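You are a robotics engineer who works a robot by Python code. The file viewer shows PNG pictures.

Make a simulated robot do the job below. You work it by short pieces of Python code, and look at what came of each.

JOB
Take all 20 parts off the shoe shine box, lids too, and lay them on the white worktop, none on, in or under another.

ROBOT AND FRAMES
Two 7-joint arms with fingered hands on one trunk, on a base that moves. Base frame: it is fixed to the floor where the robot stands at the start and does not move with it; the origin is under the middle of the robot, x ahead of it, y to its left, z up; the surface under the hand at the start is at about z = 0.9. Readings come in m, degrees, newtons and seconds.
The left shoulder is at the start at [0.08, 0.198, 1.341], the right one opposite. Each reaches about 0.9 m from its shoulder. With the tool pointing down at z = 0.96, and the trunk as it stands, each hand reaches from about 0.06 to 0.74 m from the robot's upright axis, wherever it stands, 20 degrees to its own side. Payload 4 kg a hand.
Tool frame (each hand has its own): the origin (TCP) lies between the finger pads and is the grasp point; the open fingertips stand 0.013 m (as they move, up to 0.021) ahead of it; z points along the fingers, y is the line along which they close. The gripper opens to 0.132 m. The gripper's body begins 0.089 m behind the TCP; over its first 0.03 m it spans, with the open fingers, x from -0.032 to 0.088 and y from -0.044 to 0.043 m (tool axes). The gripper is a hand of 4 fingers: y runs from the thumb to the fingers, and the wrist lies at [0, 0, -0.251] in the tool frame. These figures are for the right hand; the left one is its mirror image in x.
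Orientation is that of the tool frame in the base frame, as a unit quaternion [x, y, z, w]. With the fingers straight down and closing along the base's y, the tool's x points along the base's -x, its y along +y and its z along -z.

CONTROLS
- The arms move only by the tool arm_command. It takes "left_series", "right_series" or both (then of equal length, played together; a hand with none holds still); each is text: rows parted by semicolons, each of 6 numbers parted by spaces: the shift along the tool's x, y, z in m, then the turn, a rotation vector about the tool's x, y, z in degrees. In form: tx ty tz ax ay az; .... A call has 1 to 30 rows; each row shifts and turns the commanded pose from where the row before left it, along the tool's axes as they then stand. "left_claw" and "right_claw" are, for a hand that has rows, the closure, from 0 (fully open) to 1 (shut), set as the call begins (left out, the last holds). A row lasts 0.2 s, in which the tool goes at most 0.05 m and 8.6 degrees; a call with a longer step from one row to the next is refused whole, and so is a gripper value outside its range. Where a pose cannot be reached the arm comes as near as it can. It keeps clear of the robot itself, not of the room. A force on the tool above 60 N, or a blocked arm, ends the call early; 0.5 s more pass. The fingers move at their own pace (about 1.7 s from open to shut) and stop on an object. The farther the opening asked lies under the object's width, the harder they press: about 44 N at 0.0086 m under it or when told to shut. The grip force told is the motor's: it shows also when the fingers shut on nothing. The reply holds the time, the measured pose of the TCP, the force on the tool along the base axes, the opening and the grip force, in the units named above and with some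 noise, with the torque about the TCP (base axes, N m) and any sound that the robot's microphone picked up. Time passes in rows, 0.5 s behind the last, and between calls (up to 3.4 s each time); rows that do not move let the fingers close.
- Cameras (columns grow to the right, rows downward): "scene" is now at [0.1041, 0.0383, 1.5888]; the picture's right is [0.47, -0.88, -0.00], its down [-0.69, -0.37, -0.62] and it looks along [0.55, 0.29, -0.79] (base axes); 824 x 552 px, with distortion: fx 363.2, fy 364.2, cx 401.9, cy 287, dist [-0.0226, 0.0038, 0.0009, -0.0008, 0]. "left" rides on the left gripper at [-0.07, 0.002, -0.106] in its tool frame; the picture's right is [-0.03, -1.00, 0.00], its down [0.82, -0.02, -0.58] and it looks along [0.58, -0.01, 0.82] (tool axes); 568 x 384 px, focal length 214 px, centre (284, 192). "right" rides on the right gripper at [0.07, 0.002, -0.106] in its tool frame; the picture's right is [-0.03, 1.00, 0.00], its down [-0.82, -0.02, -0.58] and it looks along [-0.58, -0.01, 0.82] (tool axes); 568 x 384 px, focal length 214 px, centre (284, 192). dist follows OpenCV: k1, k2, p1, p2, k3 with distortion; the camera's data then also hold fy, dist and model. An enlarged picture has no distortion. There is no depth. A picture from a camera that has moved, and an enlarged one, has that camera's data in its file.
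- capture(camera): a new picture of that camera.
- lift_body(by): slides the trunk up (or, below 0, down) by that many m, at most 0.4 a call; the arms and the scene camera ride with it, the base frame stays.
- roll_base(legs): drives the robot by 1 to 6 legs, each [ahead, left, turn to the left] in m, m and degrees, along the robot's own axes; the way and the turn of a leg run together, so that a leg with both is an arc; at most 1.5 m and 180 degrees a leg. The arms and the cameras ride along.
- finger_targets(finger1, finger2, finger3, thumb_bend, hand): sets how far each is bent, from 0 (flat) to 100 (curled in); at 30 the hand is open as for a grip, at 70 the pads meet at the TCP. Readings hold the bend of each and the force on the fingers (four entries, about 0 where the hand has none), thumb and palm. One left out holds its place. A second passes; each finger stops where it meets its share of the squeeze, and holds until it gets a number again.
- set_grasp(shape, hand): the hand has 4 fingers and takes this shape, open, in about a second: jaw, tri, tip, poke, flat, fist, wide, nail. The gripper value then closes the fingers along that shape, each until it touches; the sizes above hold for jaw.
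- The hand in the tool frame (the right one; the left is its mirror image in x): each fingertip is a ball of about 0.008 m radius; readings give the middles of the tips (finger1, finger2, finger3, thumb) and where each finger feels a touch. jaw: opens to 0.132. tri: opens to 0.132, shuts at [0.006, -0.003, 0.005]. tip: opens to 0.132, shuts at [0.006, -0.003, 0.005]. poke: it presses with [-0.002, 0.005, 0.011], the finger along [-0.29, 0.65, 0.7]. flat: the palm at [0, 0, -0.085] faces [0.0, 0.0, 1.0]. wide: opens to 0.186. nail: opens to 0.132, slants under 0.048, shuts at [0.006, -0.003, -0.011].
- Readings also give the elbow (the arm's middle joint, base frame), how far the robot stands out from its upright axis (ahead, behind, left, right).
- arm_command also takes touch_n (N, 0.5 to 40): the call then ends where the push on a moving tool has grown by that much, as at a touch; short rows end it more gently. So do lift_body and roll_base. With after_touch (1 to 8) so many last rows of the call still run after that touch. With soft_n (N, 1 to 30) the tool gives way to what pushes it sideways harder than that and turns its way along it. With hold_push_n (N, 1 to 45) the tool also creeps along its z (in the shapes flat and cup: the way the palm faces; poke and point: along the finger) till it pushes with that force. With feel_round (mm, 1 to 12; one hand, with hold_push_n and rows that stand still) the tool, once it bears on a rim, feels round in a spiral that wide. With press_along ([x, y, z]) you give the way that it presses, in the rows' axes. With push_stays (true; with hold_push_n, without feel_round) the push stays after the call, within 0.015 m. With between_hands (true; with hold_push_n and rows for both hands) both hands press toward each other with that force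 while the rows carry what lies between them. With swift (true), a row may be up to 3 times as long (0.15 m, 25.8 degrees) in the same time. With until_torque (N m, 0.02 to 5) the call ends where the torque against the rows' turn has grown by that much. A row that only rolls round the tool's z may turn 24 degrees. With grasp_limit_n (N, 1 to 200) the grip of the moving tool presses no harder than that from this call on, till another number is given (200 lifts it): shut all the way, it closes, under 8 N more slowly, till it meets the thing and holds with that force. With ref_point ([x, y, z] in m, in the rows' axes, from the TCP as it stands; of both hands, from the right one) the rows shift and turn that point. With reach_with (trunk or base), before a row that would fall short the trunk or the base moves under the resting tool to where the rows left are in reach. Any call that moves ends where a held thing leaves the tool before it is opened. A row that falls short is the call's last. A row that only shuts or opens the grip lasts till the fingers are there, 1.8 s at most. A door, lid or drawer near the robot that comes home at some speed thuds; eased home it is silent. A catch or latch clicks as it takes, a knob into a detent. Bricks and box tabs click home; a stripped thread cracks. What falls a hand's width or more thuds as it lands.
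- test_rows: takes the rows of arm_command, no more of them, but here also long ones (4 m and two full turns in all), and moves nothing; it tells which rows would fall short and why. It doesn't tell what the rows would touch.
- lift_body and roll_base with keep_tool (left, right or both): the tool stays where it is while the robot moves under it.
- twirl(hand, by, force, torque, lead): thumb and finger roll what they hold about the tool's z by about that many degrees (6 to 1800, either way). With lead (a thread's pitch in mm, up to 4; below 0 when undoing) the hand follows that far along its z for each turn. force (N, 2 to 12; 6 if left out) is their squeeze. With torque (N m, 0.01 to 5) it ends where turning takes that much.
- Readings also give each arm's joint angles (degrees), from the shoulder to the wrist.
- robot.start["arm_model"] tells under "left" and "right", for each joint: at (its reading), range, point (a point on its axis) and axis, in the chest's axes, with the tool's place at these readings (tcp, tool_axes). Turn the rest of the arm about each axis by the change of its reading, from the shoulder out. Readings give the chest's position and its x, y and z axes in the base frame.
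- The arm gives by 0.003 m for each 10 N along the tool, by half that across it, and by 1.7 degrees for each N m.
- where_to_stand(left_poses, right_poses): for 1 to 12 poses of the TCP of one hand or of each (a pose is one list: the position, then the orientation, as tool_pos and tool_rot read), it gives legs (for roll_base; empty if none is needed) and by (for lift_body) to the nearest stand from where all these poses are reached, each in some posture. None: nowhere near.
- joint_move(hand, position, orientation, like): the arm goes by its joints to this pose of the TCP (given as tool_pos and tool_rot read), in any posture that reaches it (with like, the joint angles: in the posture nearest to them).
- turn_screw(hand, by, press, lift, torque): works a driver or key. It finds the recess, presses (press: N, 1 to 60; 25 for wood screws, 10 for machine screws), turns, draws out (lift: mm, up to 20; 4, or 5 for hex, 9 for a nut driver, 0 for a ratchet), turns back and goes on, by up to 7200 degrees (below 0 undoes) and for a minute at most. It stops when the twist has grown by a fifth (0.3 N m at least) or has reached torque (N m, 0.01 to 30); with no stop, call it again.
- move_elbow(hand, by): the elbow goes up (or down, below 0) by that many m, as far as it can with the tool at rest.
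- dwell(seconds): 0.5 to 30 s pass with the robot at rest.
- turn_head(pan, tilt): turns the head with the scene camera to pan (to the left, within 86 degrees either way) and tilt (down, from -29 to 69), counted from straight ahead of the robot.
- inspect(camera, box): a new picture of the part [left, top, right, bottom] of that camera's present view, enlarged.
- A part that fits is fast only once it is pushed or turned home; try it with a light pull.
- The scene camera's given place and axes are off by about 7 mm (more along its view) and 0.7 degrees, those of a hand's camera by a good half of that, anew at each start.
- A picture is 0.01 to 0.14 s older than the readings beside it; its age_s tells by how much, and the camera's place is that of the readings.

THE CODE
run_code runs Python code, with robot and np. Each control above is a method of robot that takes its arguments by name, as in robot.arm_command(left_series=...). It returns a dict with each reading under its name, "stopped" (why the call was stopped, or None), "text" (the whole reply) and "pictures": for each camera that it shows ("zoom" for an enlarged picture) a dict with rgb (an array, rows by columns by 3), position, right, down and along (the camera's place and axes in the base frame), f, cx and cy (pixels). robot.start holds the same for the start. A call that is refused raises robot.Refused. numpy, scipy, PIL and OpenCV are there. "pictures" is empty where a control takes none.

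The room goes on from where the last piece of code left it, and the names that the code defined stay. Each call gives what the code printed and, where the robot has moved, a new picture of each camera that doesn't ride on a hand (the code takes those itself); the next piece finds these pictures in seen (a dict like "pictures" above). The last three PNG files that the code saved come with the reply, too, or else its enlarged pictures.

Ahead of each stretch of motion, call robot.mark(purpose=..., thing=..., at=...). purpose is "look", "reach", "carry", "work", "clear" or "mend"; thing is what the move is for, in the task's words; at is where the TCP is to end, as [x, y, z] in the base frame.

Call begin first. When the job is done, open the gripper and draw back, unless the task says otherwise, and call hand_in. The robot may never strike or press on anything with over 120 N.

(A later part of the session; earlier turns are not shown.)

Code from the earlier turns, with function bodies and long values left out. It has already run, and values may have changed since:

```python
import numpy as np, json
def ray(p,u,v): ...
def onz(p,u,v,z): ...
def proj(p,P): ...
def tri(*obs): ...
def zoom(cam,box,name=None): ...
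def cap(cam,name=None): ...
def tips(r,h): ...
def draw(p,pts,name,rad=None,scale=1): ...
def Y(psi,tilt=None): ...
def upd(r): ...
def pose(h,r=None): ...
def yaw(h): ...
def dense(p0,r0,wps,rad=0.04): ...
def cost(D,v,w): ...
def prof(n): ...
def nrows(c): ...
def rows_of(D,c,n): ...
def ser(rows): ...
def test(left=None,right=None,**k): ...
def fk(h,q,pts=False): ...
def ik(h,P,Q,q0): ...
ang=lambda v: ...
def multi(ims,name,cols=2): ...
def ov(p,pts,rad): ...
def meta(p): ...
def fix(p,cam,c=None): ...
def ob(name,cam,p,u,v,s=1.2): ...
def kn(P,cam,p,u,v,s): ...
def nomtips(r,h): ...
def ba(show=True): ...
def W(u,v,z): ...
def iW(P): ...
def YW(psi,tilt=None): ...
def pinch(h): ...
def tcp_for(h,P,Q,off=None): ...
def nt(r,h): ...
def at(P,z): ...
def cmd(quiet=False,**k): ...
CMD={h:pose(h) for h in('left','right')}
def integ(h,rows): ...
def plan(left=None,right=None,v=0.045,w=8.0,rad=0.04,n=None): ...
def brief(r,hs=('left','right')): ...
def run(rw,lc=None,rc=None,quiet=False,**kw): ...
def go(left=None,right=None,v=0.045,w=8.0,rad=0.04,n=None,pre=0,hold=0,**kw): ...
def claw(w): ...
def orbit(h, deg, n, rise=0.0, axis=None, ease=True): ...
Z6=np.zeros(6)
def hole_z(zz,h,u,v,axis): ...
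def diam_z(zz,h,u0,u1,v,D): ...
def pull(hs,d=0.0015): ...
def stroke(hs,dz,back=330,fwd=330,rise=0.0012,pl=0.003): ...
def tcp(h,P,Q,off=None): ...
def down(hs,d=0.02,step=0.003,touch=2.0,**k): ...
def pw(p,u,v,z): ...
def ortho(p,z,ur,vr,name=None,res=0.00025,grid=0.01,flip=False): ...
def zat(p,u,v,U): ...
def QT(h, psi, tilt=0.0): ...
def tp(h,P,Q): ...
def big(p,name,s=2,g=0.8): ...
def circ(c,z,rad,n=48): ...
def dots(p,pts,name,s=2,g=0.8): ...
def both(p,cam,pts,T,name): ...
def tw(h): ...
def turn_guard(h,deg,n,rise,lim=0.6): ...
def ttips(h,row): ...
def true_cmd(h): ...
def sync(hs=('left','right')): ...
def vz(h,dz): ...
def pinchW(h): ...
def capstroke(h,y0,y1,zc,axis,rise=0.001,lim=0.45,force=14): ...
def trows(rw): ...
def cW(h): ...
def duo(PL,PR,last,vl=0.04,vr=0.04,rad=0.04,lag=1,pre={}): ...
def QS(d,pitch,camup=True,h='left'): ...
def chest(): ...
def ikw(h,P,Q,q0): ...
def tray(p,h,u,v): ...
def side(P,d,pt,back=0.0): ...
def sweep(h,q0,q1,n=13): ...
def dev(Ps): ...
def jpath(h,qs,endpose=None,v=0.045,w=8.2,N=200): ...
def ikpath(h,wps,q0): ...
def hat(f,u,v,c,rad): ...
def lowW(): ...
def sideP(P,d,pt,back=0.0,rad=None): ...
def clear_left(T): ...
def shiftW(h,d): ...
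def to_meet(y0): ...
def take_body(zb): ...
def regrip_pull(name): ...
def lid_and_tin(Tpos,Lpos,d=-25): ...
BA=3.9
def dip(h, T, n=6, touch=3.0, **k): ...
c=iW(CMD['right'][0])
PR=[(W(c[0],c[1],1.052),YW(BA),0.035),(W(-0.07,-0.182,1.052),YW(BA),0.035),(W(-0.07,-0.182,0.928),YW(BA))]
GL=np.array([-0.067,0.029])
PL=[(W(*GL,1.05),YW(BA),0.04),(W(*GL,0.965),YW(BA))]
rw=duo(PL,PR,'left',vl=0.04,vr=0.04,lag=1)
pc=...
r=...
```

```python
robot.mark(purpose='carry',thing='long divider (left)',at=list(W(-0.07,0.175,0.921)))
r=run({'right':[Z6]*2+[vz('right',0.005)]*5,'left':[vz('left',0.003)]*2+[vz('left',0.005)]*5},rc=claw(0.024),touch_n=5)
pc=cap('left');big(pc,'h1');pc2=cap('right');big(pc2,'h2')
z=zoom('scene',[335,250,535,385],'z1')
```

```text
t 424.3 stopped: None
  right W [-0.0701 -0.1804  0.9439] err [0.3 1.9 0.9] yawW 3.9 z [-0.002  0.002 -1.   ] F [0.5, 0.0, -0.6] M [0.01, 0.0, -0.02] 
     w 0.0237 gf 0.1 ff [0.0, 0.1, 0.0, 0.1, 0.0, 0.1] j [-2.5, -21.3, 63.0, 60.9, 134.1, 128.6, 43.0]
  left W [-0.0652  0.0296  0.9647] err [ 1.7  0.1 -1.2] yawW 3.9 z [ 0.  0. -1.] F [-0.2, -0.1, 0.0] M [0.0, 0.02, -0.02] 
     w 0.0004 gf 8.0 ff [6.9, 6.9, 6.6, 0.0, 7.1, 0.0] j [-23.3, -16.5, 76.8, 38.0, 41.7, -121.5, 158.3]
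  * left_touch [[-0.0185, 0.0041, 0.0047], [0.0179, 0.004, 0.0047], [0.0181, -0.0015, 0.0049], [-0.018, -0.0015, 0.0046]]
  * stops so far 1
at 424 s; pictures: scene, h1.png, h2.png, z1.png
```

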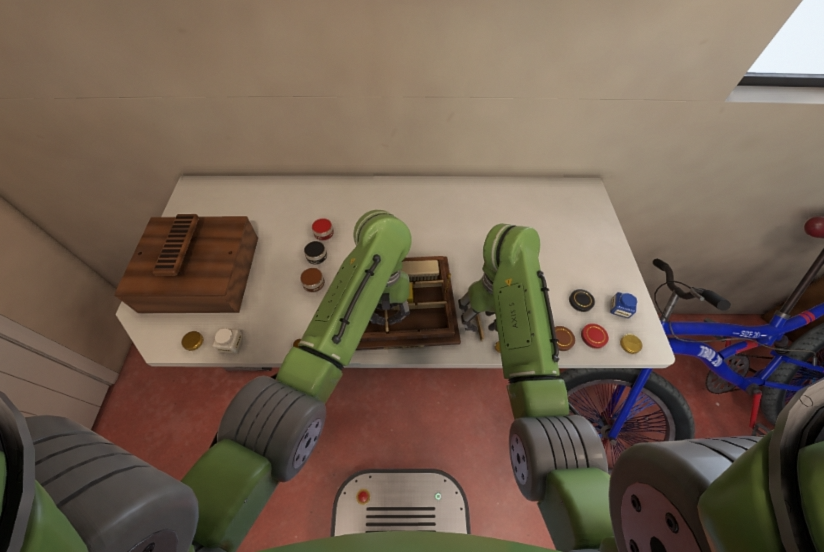

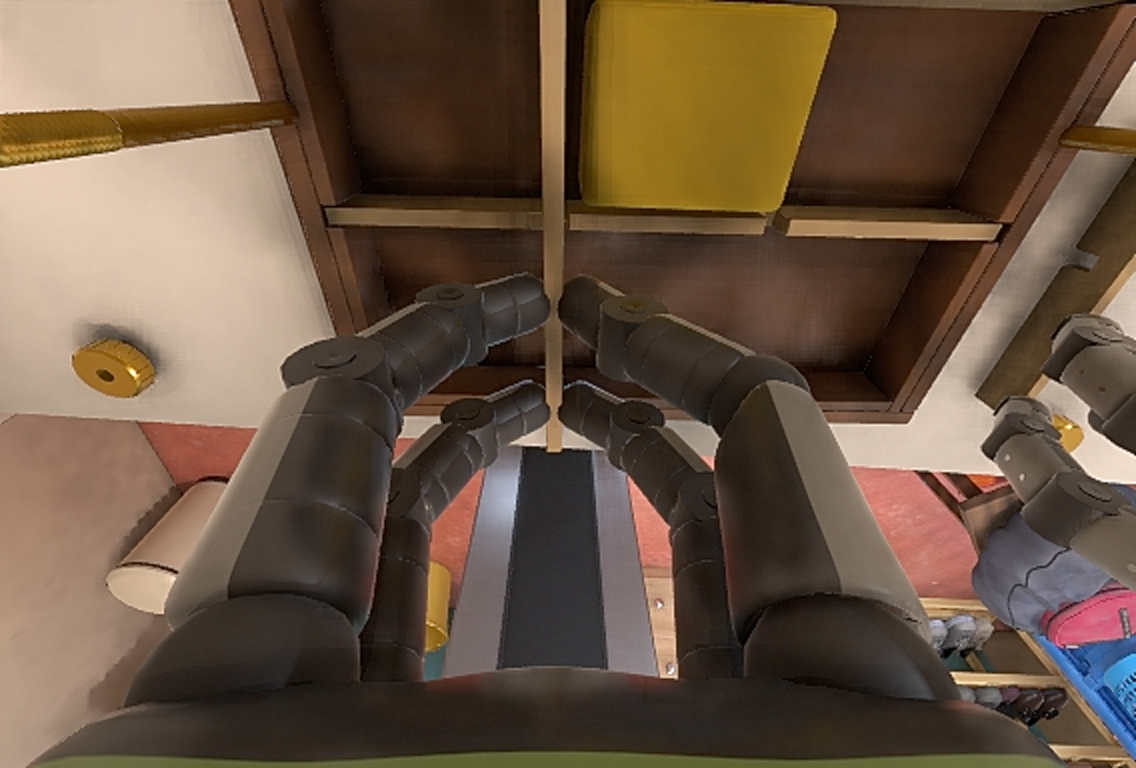

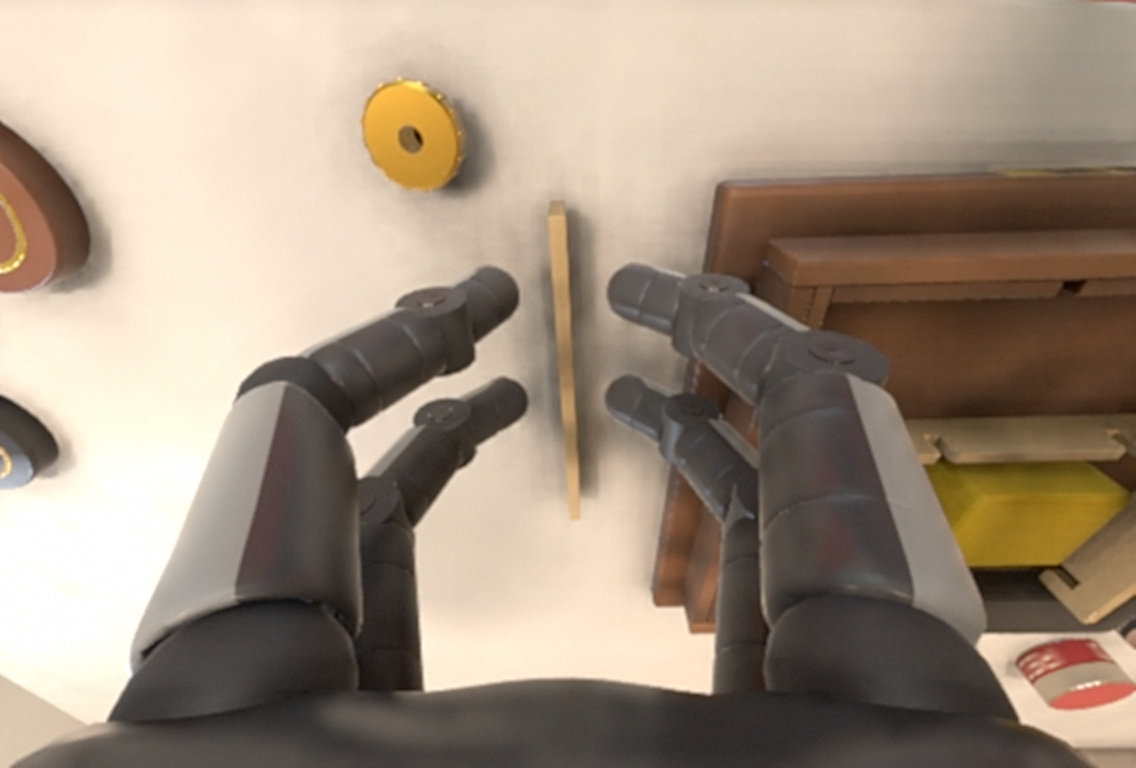

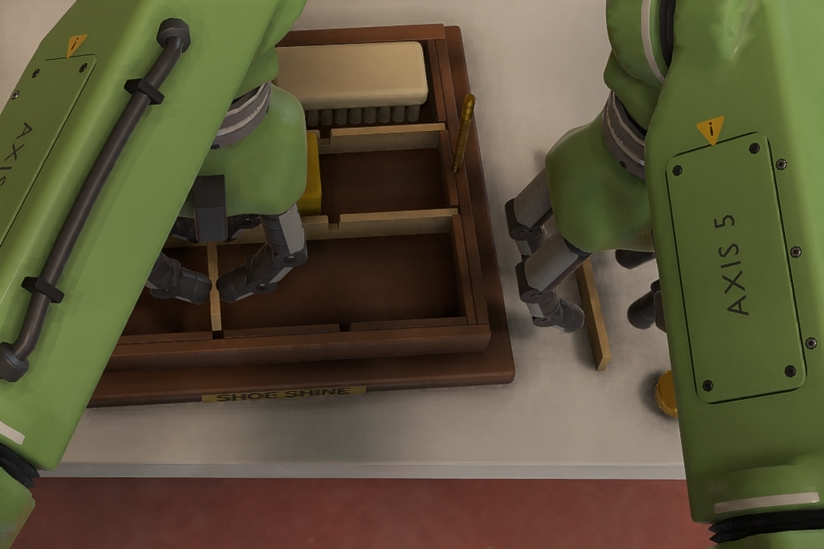

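```python
c=iW(CMD['left'][0]);d=iW(CMD['right'][0])
PL=[(W(c[0],c[1],1.053),YW(BA),0.035),(W(-0.072,0.178,1.053),YW(BA),0.035),(W(-0.072,0.178,0.931),YW(BA))]
SP=np.array([-0.001,-0.0005])
PR=[(W(d[0],d[1],1.047),YW(BA),0.045),(W(*SP,1.047),YW(BA),0.035),(W(*SP,0.975),YW(BA))]
rw=duo(PL,PR,'right',vl=0.04,vr=0.04,lag=1)
print({h:len(x) for h,x in rw.items()})
if trows(rw):
    r=run(rw,rc=claw(0.078))
    pc=cap('right');pf=fix(pc,'right');big(pc,'h1')
    a=ortho(pf,0.948,(-0.06,0.11),(-0.11,0.07),None,res=0.00025);b=ortho(pf,0.935,(-0.06,0.11),(-0.11,0.07),None,res=0.00025)
    multi([a,b],'o1')
    pc2=cap('left');big(pc2,'h2')
```

```text
{'left': 10, 'right': 11}
11 every row is in reach
t 427.4 stopped: None
  left W [-0.0728  0.1757  0.9314] err [-0.4 -2.4  0.4] yawW 3.9 z [ 0.  0. -1.] F [0.2, 0.0, -0.7] M [0.02, -0.02, 0.01] 
     w 0.0004 gf 8.5 ff [6.9, 6.9, 6.7, 0.0, 7.1, 0.0] j [-3.1, -23.2, 66.6, 55.3, 42.1, -122.1, 138.4]
  right W [-0.0004  0.0005  0.9759] err [0.5 1.1 0.9] yawW 3.9 z [-0.002  0.002 -1.   ] F [0.4, 0.3, 0.1] M [-0.03, 0.03, 0.0] 
     w 0.0774 gf 0.1 ff [0.1, 0.0, 0.0, 0.0, 0.0, 0.1] j [-23.5, 10.8, 43.5, 49.2, 133.1, 130.1, 63.1]
  * left_touch [[-0.018, 0.0043, 0.0054], [0.0183, 0.0035, 0.0047], [0.0175, -0.001, 0.005], [-0.0185, -0.0007, 0.005]]
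  * stops so far 1
at 427 s; pictures: scene, h1.png, o1.png, h2.png
```

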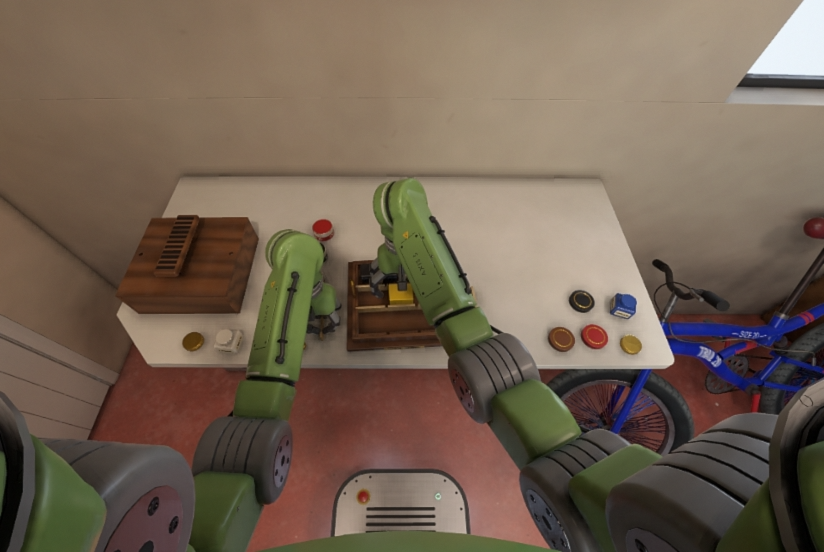

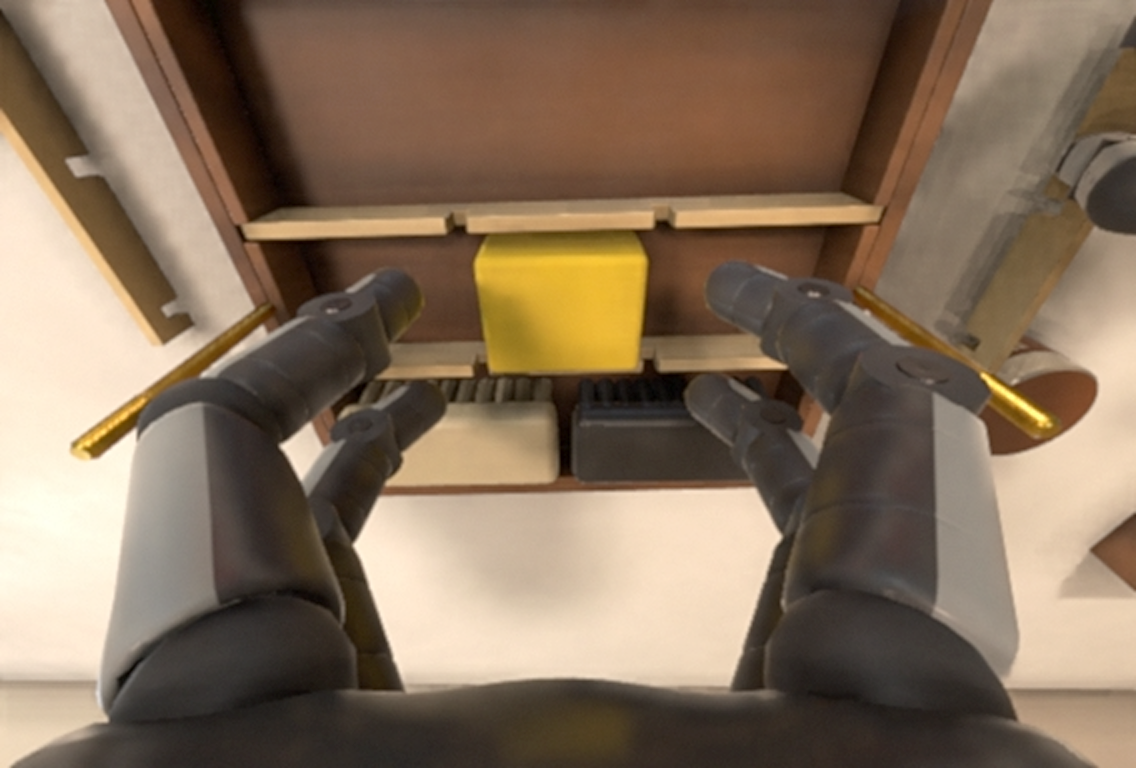

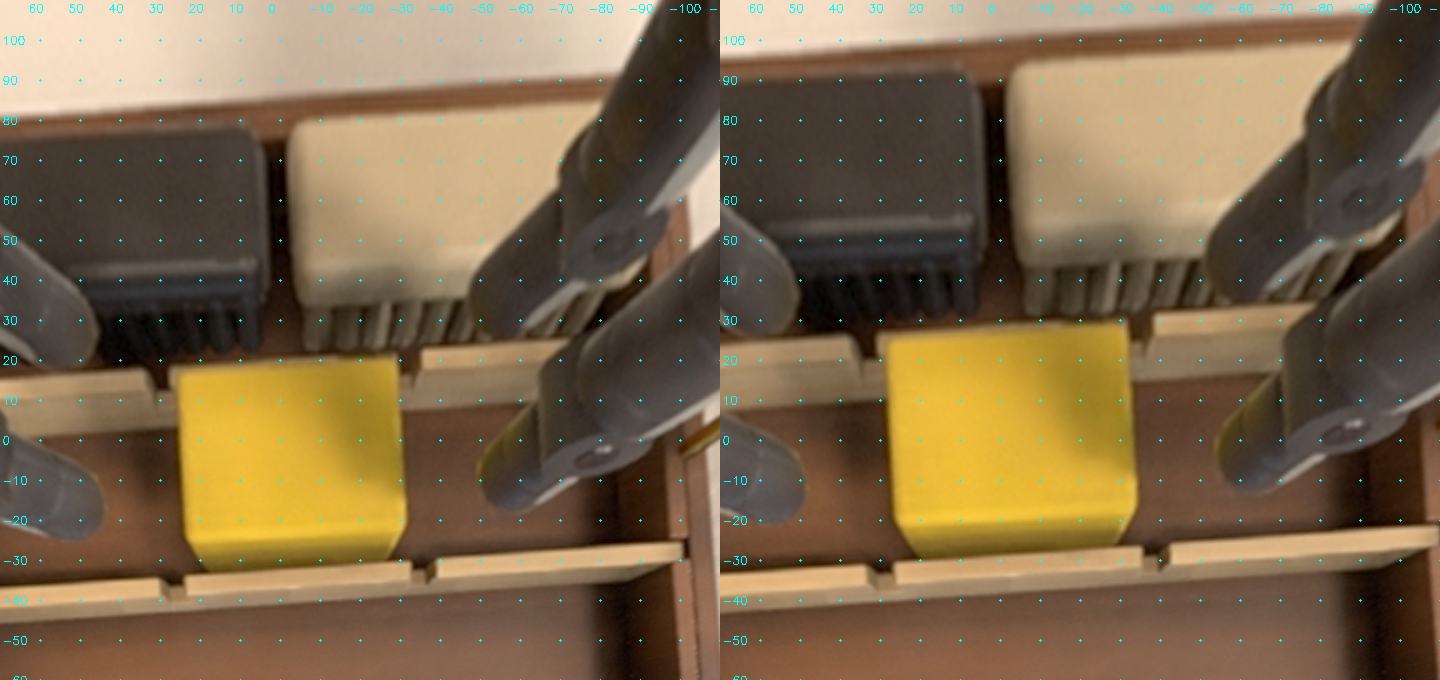

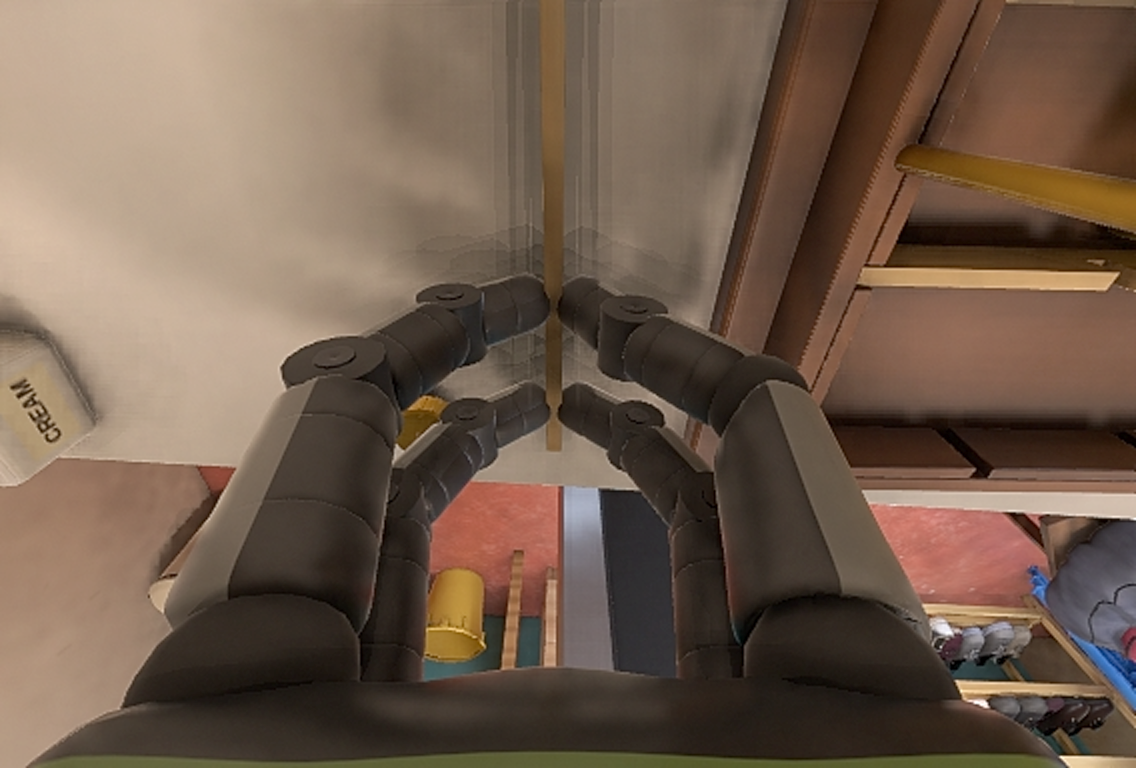

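```python
r=down(['left'],0.016,step=0.002,touch=2.0)
robot.mark(purpose='reach',thing='sponge',at=list(W(-0.0014,-0.001,0.946)))
r=dip('right',(-0.0014,-0.001,0.946),touch=2.5)
if not r['stopped']:
    r=run({'right':[Z6]},rc=1.0,grasp_limit_n=6)
    print(tw('right'));sync(('right',))
print(iW(pose('left')[0]),r['left_contact_force'],r['left_moment'])
pc=cap('right');big(pc,'h1')
```

```text
t 429.3 stopped: stopped in row 7 (left hand): the force on the tool changed by as much as was asked; the commanded pose now lies on the row's line, as far along as the tool got
  left W [-0.0707  0.1771  0.9209] err [ 1.4 -0.6  5.9] yawW 3.9 z [ 0.  0. -1.] F [0.5, 0.2, 0.8] M [0.01, -0.03, -0.02] 
     w 0.001 gf 8.2 ff [7.4, 7.0, 7.0, 0.1, 7.7, 0.0] j [-2.9, -21.6, 63.1, 56.7, 41.7, -121.3, 137.8]
  * left_touch [[-0.0186, 0.0039, 0.0046], [0.0185, 0.004, 0.0053], [0.0178, -0.0015, 0.0053], [-0.0182, -0.0013, 0.0048]]
  * stops so far 1
  * stopped in row 7 (left hand) the force on the tool changed by as much as was asked; the commanded pose now lies on the row's line, as far along as the tool got
t 430.9 stopped: None
  right W [-0.0019 -0.0014  0.9452] err [ 0.3  0.9 -0.1] yawW 3.9 z [-0.004  0.    -1.   ] F [0.3, 0.4, 0.1] M [-0.02, 0.0, 0.01] 
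     w 0.0774 gf 0.1 ff [0.1, 0.0, 0.0, 0.1, 0.0, 0.0] j [-23.3, 11.1, 40.4, 47.7, 137.3, 123.4, 67.1]
  * left_touch [[-0.0176, 0.0035, 0.004], [0.0182, 0.0036, 0.0045], [0.0179, -0.0006, 0.0048], [-0.0178, -0.0013, 0.0051]]
  * stops so far 1
t 432.4 stopped: None
  right W [-0.0016 -0.001   0.945 ] err [ 0.5  1.4 -0.3] yawW 3.9 z [-0.004  0.002 -1.   ] F [-1.3, 0.5, 0.4] M [0.03, 0.0, 0.01] 
     w 0.0518 gf 5.9 ff [5.3, 5.1, 4.7, 0.0, 5.6, 0.0] j [-23.4, 11.2, 40.4, 47.8, 137.3, 123.3, 67.1]
  * left_mean force [0.05, -0.05, -0.04]
  * left_touch [[-0.0175, 0.0033, 0.004], [0.0182, 0.0044, 0.004], [0.0176, -0.0017, 0.0049], [-0.0178, -0.0012, 0.0046]]
  * right_mean force [-0.21, 0.04, -0.19]
  * right_touch [[0.0187, 0.0289, 0.0055], [-0.018, 0.0279, 0.0046], [-0.0184, -0.028, 0.0046], [0.0184, -0.0277, 0.0046]]
  * stops so far 1
[array([-0.0223,  0.0266,  0.9396]), array([0.0144, 0.0281, 0.9404]), array([ 0.0186, -0.0277,  0.9403]), array([-0.0182, -0.0298,  0.9404])]
[-0.071   0.1771  0.921 ] [-0.4, 0.6, -0.2] [-0.01, 0.0, -0.01]
at 432 s; pictures: scene, h1.png
```

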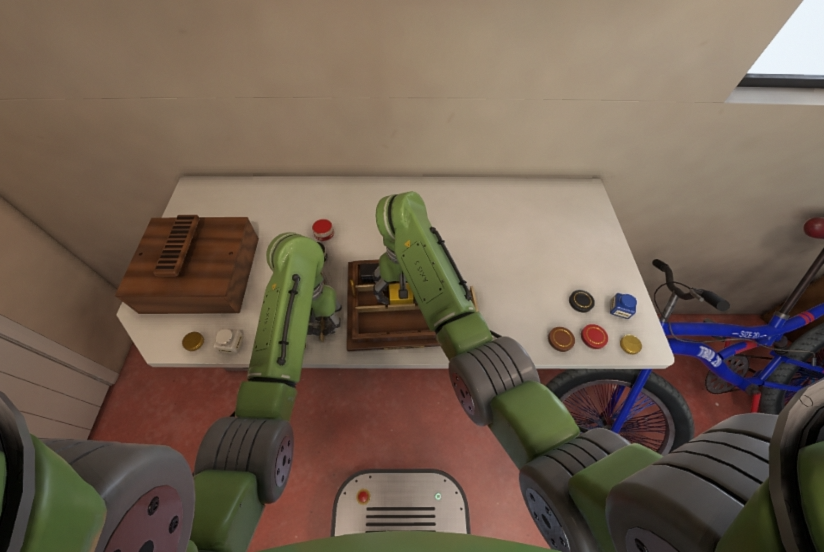

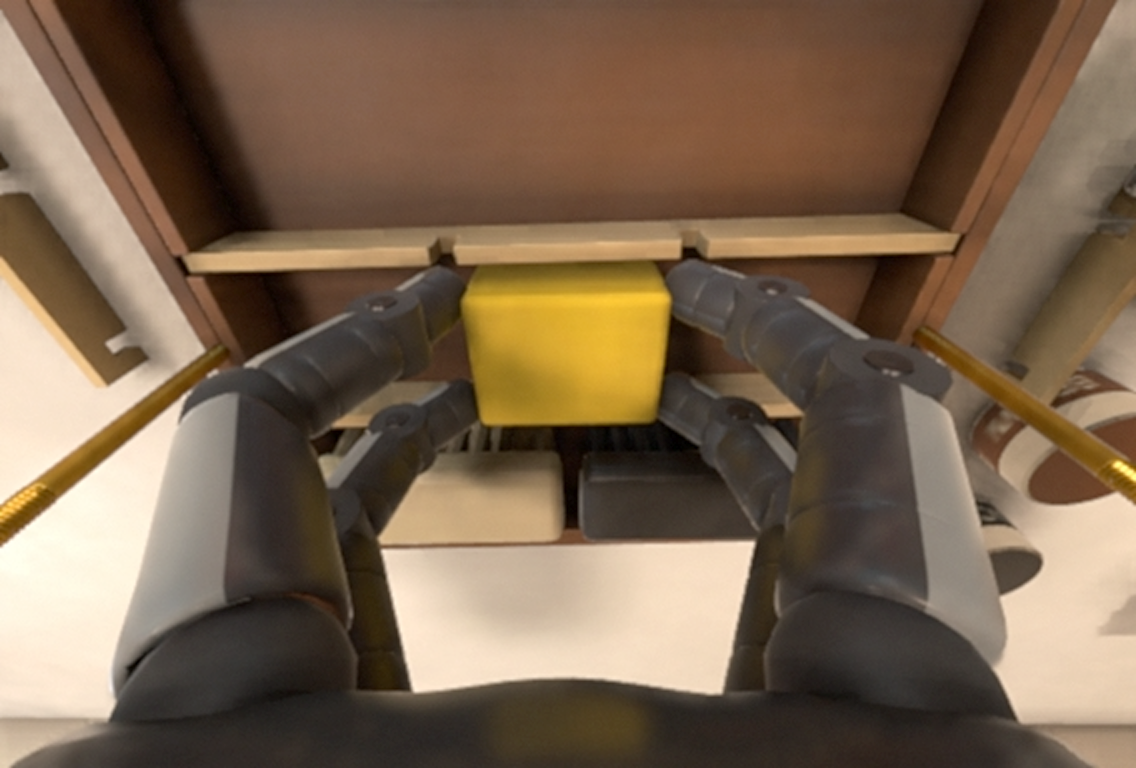

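```python
robot.mark(purpose='carry',thing='sponge',at=list(W(-0.005,-0.355,0.931)))
r=run({'left':[Z6]*2+[vz('left',0.01),vz('left',0.018)],'right':[vz('right',0.004),vz('right',0.008),vz('right',0.012),vz('right',0.016)]},lc=claw(0.024))
assert min(r['right_finger forces'][i] for i in (0,1,2,4))>3 and not r['stopped']
c=iW(CMD['left'][0]);d=iW(CMD['right'][0])
BK=np.array([0.0595,0.0525]);BG=np.array([0.066,-0.0465])
PL=[(W(c[0]+0.005,c[1],1.05),YW(BA-15),0.045),(W(*BK,1.05),YW(BA-85),0.03),(W(*BK,0.98),YW(BA-90))]
PR=[(W(d[0],d[1],1.07),YW(BA),0.04),(W(-0.003,-0.19,1.07),YW(BA),0.08),(W(-0.005,-0.355,1.01),YW(BA),0.05),(W(-0.005,-0.355,0.941),YW(BA))]
rw=duo(PL,PR,'left',vl=0.04,vr=0.042,lag=1)
print({h:len(x) for h,x in rw.items()})
if trows(rw):
    r=run(rw,lc=claw(0.048))
    pc=cap('left');pf=fix(pc,'left');big(pc,'h1')
    a=ortho(pf,0.946,(0.0,0.125),(-0.04,0.125),None,res=0.00022);b=ortho(pf,0.935,(0.0,0.125),(-0.04,0.125),None,res=0.00022)
    multi([a,b],'o1')
    z=zoom('scene',[335,250,475,355],'z1')
```

```text
t 433.7 stopped: None
  left W [-0.0721  0.1775  0.9496] err [-0.1 -0.3  0.8] yawW 3.9 z [ 0.002 -0.    -1.   ] F [-0.5, 0.2, 0.2] M [0.02, 0.0, -0.01] 
     w 0.0237 gf 0.1 ff [0.1, 0.1, 0.0, 0.0, 0.1, 0.0] j [-2.9, -23.4, 68.2, 56.7, 44.8, -126.5, 140.9]
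  right W [-0.001  -0.0011  0.9855] err [1.2 0.4 0.4] yawW 3.9 z [-0.002  0.002 -1.   ] F [0.6, -0.2, -0.7] M [-0.02, -0.01, -0.03] 
     w 0.0519 gf 6.0 ff [5.3, 4.9, 5.0, 0.0, 5.2, 0.1] j [-23.4, 9.7, 46.9, 47.9, 132.1, 131.6, 62.0]
  * right_touch [[0.018, 0.0281, 0.0057], [-0.0179, 0.028, 0.0042], [-0.0172, -0.0276, 0.0049], [0.019, -0.0265, 0.0049]]
  * stops so far 1
{'left': 15, 'right': 14}
15 every row is in reach
t 437.9 stopped: None
  left W [0.0619 0.051  0.9812] err [ 2.6 -1.1  1.2] yawW -86.2 z [ 0.004  0.004 -1.   ] F [-0.3, -0.4, 0.8] M [-0.01, -0.01, 0.01] 
     w 0.0476 gf 0.1 ff [0.0, 0.0, 0.1, 0.0, 0.1, 0.0] j [-15.8, 23.3, 34.1, 44.3, 44.7, -126.7, 64.0]
  right W [-0.0021 -0.3548  0.9417] err [2.9 0.7 0.7] yawW 4.0 z [-0.    -0.002 -1.   ] F [-0.1, -0.2, -0.7] M [0.0, 0.05, -0.01] 
     w 0.0519 gf 6.1 ff [5.2, 4.8, 5.0, 0.0, 5.1, 0.0] j [19.1, 2.6, 52.5, 43.0, 138.5, 121.1, 26.0]
  * right_touch [[0.0178, 0.0292, 0.0054], [-0.0187, 0.0278, 0.0051], [-0.0181, -0.0283, 0.0049], [0.0191, -0.0268, 0.0046]]
  * stops so far 1
at 438 s; pictures: scene, h1.png, o1.png, z1.png
```

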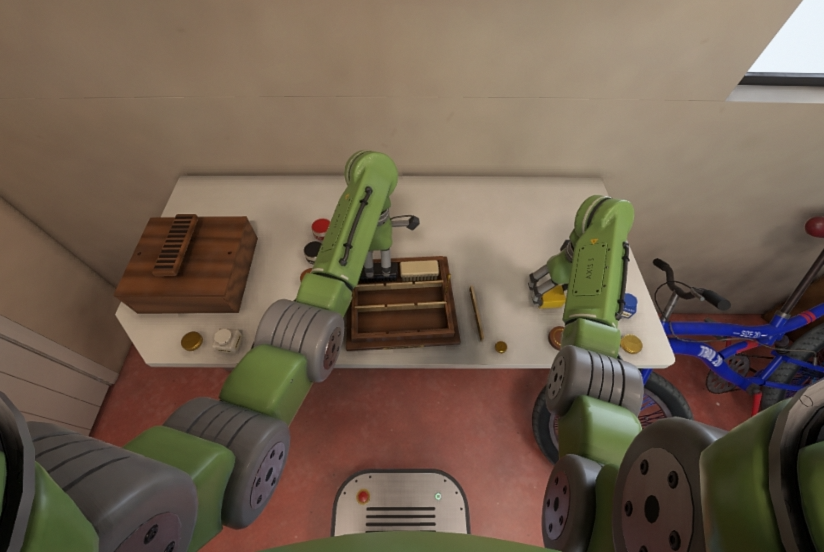

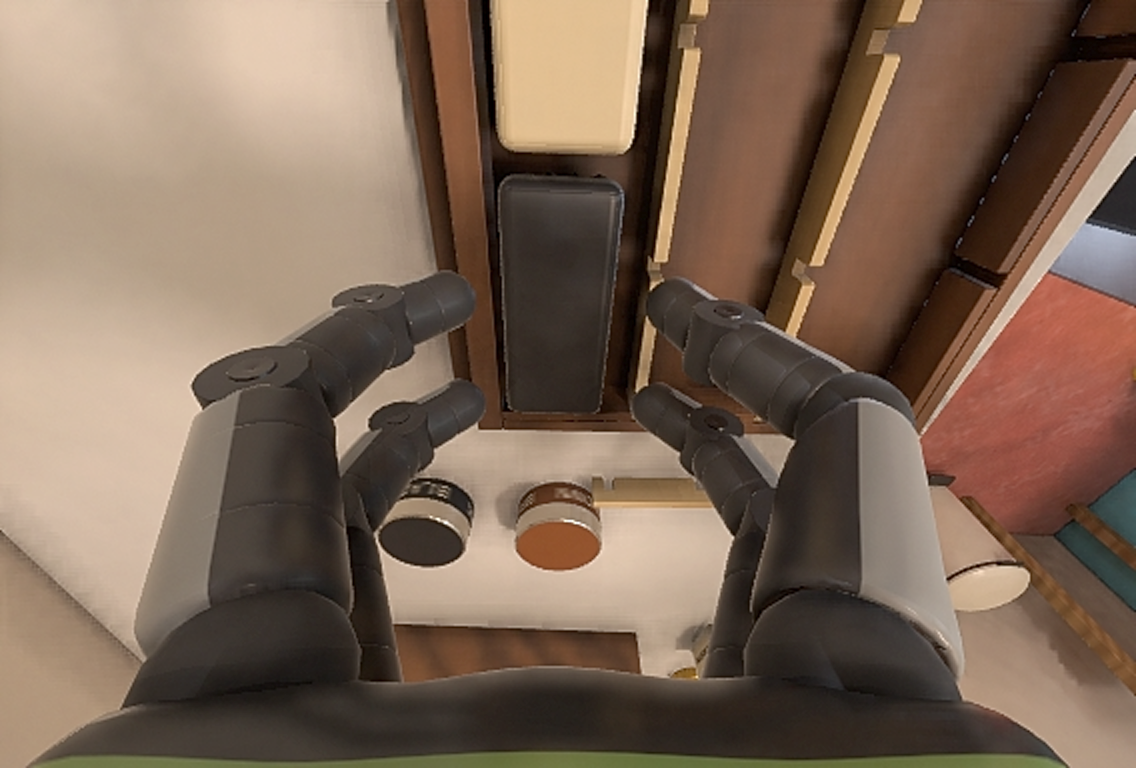

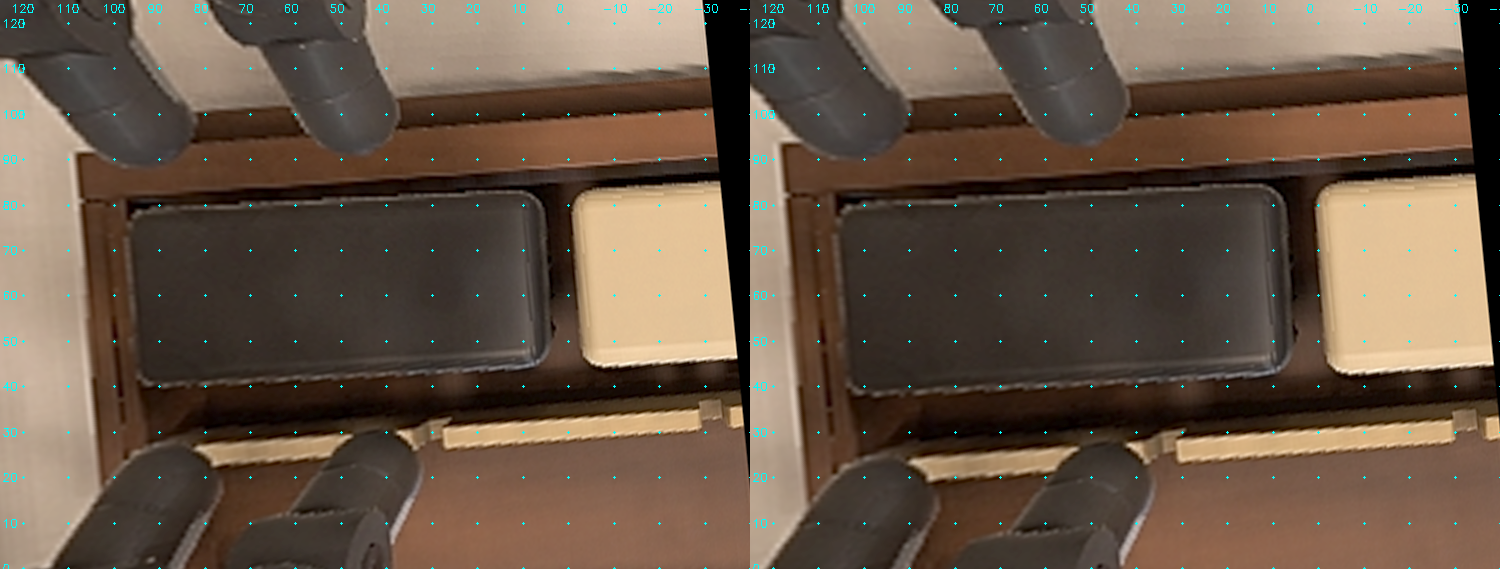

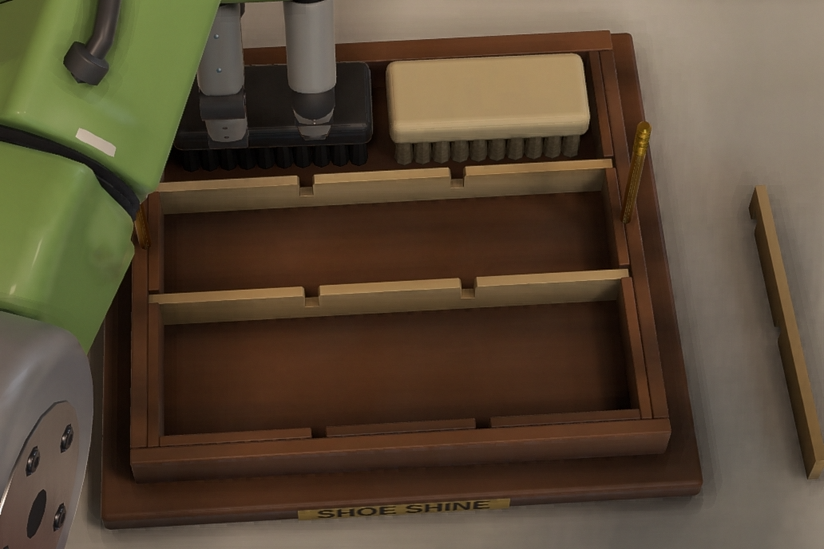

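```python
r=down(['right'],0.016,step=0.002,touch=2.0)
robot.mark(purpose='reach',thing='black brush',at=list(W(0.061,0.0515,0.950)))
e=np.array([0.061,0.0515,0.957])-iW(pose('left')[0])
r=run({'left':[shiftW('left',e/5)]*5+[vz('left',-0.002)]*6},touch_n=2.5)
print(r['left_finger forces'],tw('left'),r['left_fingertips'])
```

```text
t 440.0 stopped: stopped in row 8 (right hand): the force on the tool changed by as much as was asked; the commanded pose now lies on the row's line, as far along as the tool got
  right W [-0.0029 -0.3546  0.9307] err [2.  0.7 5.7] yawW 4.0 z [-0.    -0.002 -1.   ] F [-0.3, -0.7, 1.5] M [-0.01, 0.06, 0.0] 
     w 0.0515 gf 6.2 ff [5.4, 5.3, 5.0, 0.1, 5.2, 0.0] j [19.2, 2.7, 51.0, 43.3, 139.5, 119.3, 26.9]
  * right_touch [[0.0182, 0.0295, 0.0046], [-0.0176, 0.0275, 0.0053], [-0.0185, -0.0277, 0.0049], [0.019, -0.0268, 0.0051]]
  * stops so far 1
  * stopped in row 8 (right hand) the force on the tool changed by as much as was asked; the commanded pose now lies on the row's line, as far along as the tool got
t 442.6 stopped: stopped in row 11 (left hand): the force on the tool changed by as much as was asked; the commanded pose now lies on the row's line, as far along as the tool got
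  left W [0.0605 0.052  0.9498] err [ 2.1 -0.8  5.9] yawW -86.2 z [ 0.004  0.004 -1.   ] F [-0.3, 0.1, 0.1] M [-0.02, -0.01, -0.01] 
     w 0.0479 gf 0.1 ff [0.3, 0.0, 0.0, 0.1, 0.1, 0.0] j [-15.8, 24.1, 29.8, 43.7, 40.9, -120.3, 60.1]
  * left_touch [[-0.0212, 0.0315, 0.0137], None, None, None]
  * right_touch [[0.0174, 0.0289, 0.0048], [-0.0183, 0.0292, 0.0052], [-0.0178, -0.0271, 0.0051], [0.0188, -0.0264, 0.0047]]
  * stops so far 1
  * stopped in row 11 (left hand) the force on the tool changed by as much as was asked; the commanded pose now lies on the row's line, as far along as the tool got
[0.3, 0.0, 0.0, 0.1, 0.1, 0.0] [array([0.0934, 0.033 , 0.9362]), None, None, None] [[-0.0175, 0.033, 0.005], [0.018, 0.0324, 0.0053], [0.0185, -0.0322, 0.006], [-0.0178, -0.0322, 0.005]]
at 443 s; pictures: scene
```

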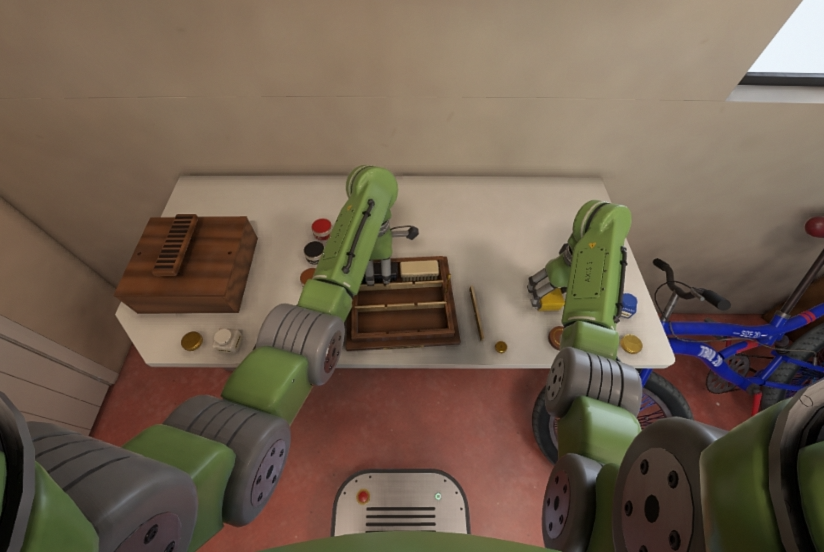

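```python
r=run({'left':[Z6]},lc=1.0,grasp_limit_n=6)
print(tw('left'),r['left_fingertips']);sync(('left',))
ft=np.array(r['left_fingertips'])
for f,t in zip(ft,r['left_touch']):
    if t is not None: d=np.array(t)-f;print(d.round(4),np.degrees(np.arctan2(d[2],abs(d[1]))).round(0))
zz=zoom('left',[200,60,370,230],'h1')
z=zoom('scene',[345,250,415,297],'z1')
```

```text
t 443.9 stopped: None
  left W [0.0606 0.0518 0.9516] err [ 0.8 -0.1  1. ] yawW -86.2 z [ 0.002  0.004 -1.   ] F [0.3, 0.3, 1.0] M [-0.01, 0.0, -0.01] 
     w 0.0371 gf 5.6 ff [4.9, 5.3, 5.4, 0.0, 4.7, 0.0] j [-15.8, 24.2, 29.7, 43.6, 40.8, -120.3, 60.2]
  * left_mean force [0.18, 0.04, 0.11]
  * left_touch [[-0.0178, 0.0207, 0.0048], [0.0175, 0.0207, 0.0053], [0.0177, -0.0186, 0.0043], [-0.0177, -0.0193, 0.0054]]
  * right_mean force [-0.24, 0.21, 0.38]
  * right_touch [[0.0182, 0.0285, 0.0045], [-0.0177, 0.0277, 0.0046], [-0.0177, -0.0277, 0.0049], [0.0189, -0.0266, 0.0051]]
  * stops so far 1
[array([0.0825, 0.0354, 0.9468]), array([0.0802, 0.0706, 0.9464]), array([0.0409, 0.0682, 0.9473]), array([0.0426, 0.0329, 0.9461])] [[-0.0187, 0.0271, 0.0053], [0.018, 0.0269, 0.0051], [0.0176, -0.0246, 0.0053], [-0.0174, -0.0254, 0.0049]]
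[ 0.0009 -0.0064 -0.0005] -4.0
[-0.0005 -0.0062  0.0002] 2.0
[ 0.0001  0.006  -0.001 ] -9.0
[-0.0003  0.0061  0.0005] 5.0
at 444 s; pictures: scene, h1.png, z1.png
```

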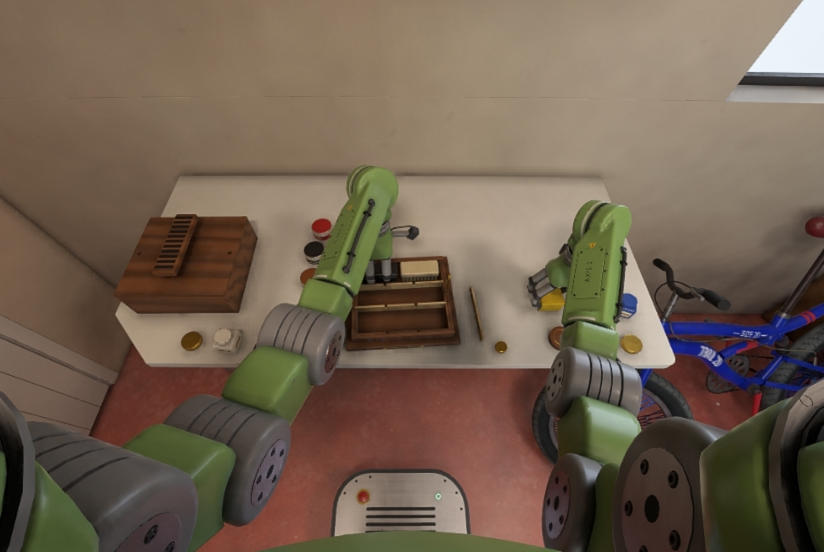

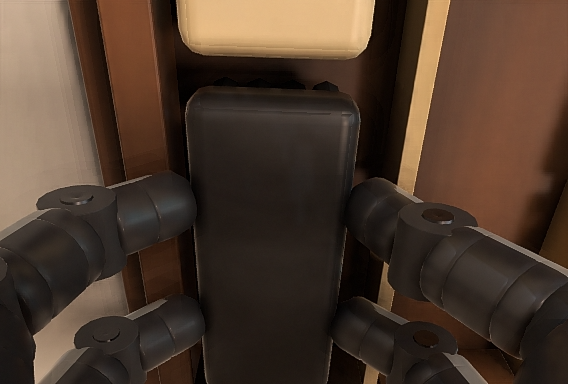

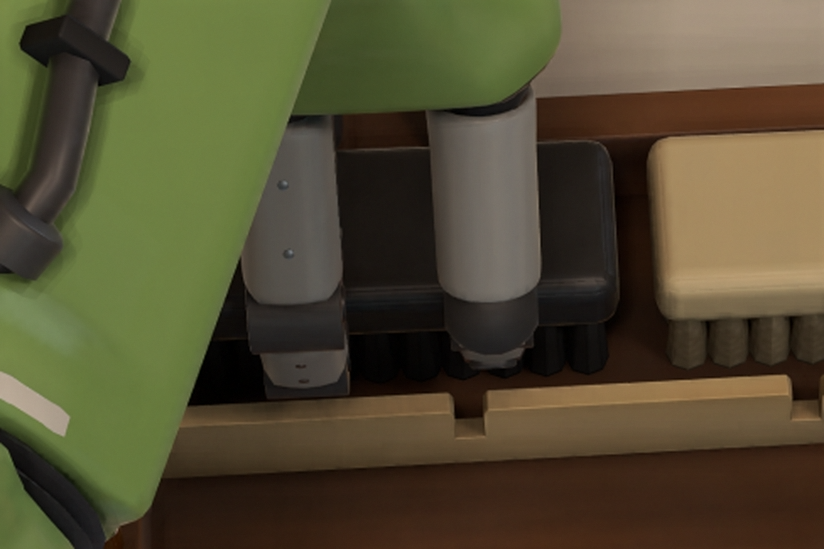

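```python
robot.mark(purpose='carry',thing='black brush',at=list(W(-0.045,0.29,0.937)))
r=run({'left':[vz('left',0.003),vz('left',0.006),vz('left',0.009),vz('left',0.011),vz('left',0.011)],'right':[Z6]*2+[vz('right',0.008),vz('right',0.014),vz('right',0.014)]},rc=claw(0.07))
z2=zoom('left',[200,60,370,230])
multi([zz['rgb'],z2['rgb']],'h1')
z=zoom('scene',[335,230,435,297],'z1')
```

```text
t 445.4 stopped: None
  left W [0.0596 0.0525 0.9893] err [-0.7 -0.4 -1.3] yawW -86.2 z [ 0.004  0.004 -1.   ] F [0.1, 0.1, -1.0] M [-0.01, 0.01, -0.02] 
     w 0.0363 gf 5.8 ff [4.9, 5.3, 5.4, 0.1, 4.7, 0.0] j [-15.8, 22.1, 37.0, 43.8, 45.9, -128.6, 65.2]
  right W [-0.0062 -0.3539  0.9668] err [-1.3  0.4  0.8] yawW 4.0 z [ 0.  0. -1.] F [-0.7, -0.7, -0.6] M [0.03, -0.03, 0.0] 
     w 0.0692 gf 0.2 ff [0.0, 0.0, 0.0, 0.1, 0.0, 0.1] j [19.2, 1.0, 56.8, 43.7, 135.4, 126.3, 22.8]
  * left_touch [[-0.0173, 0.0212, 0.0051], [0.0179, 0.0213, 0.0049], [0.0188, -0.0191, 0.0047], [-0.0177, -0.0192, 0.0047]]
  * stops so far 1
at 445 s; pictures: scene, h1.png, z1.png
```

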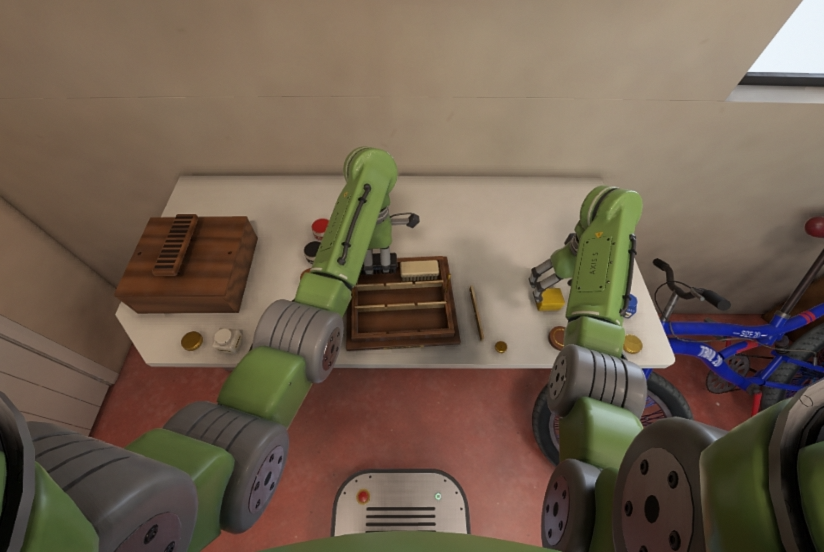

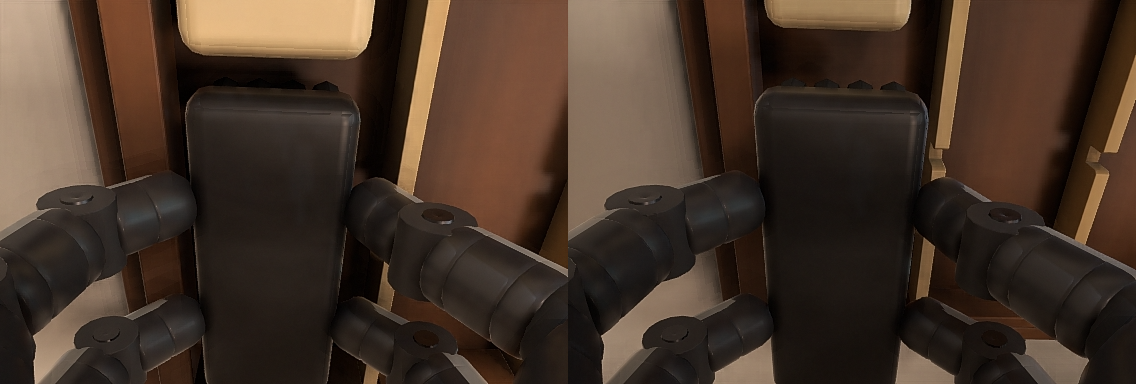

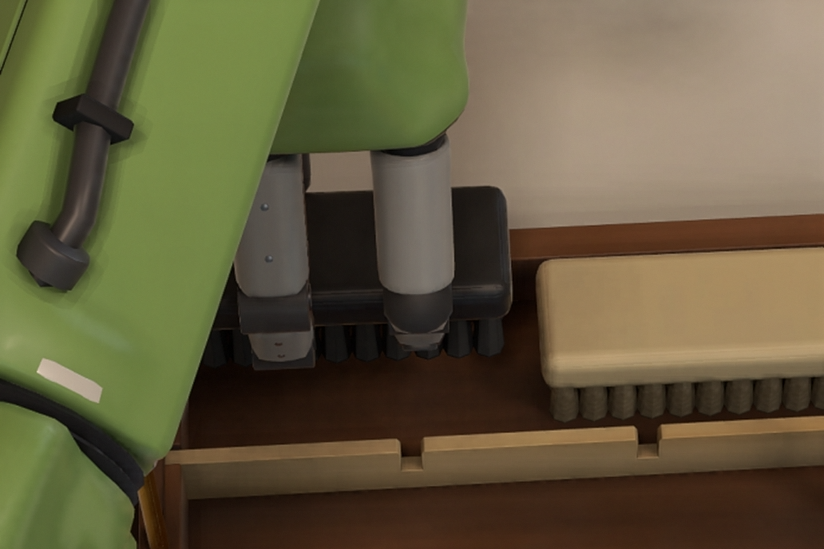

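```python
c=iW(CMD['left'][0]);d=iW(CMD['right'][0])
BG=np.array([0.0662,-0.0465])
PL=[(W(c[0],c[1]+0.01,1.03),YW(BA-90),0.03),(W(0.055,0.19,1.03),YW(BA-90),0.05),(W(-0.045,0.292,1.0),YW(BA-90),0.035),(W(-0.045,0.292,0.947),YW(BA-90))]
PR=[(W(d[0]+0.01,d[1]+0.03,1.03),YW(BA+15),0.06),(W(0.05,-0.17,1.052),YW(BA+60),0.08),(W(*BG,1.04),YW(BA+88),0.035),(W(*BG,0.98),YW(BA+90))]
rw=duo(PL,PR,'right',vl=0.033,vr=0.042,lag=1)
print({h:len(x) for h,x in rw.items()})
if trows(rw):
    r=run(rw,rc=claw(0.048))
    pc=cap('right');pf=fix(pc,'right');big(pc,'h1')
    a=ortho(pf,0.944,(0.0,0.125),(-0.125,0.04),None,res=0.00022);b=ortho(pf,0.935,(0.0,0.125),(-0.125,0.04),None,res=0.00022)
    multi([a,b],'o1')
    big(cap('left'),'h2')
```

```text
{'left': 12, 'right': 14}
14 every row is in reach
t 449.3 stopped: None
  left W [-0.0426  0.2923  0.9481] err [2.3 0.7 1.1] yawW -86.1 z [ 0.  0. -1.] F [0.7, -0.3, 0.0] M [0.0, 0.06, 0.0] 
     w 0.0362 gf 5.9 ff [4.8, 5.1, 5.0, 0.0, 4.9, 0.0] j [12.9, -5.2, 45.7, 66.5, 51.0, -136.0, 41.5]
  right W [ 0.0653 -0.0462  0.982 ] err [-0.9  0.2  2. ] yawW 93.7 z [ 0.001 -0.004 -1.   ] F [-0.7, -0.6, -0.4] M [-0.03, 0.01, -0.01] 
     w 0.049 gf 0.0 ff [0.1, 0.1, 0.1, 0.1, 0.0, 0.0] j [-16.3, 21.5, 52.6, 19.8, 141.7, 114.9, -24.9]
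  * left_touch [[-0.0182, 0.0199, 0.0045], [0.0184, 0.0204, 0.0046], [0.0184, -0.0192, 0.0047], [-0.0179, -0.0194, 0.0051]]
  * stops so far 1
at 449 s; pictures: scene, h1.png, o1.png, h2.png
```

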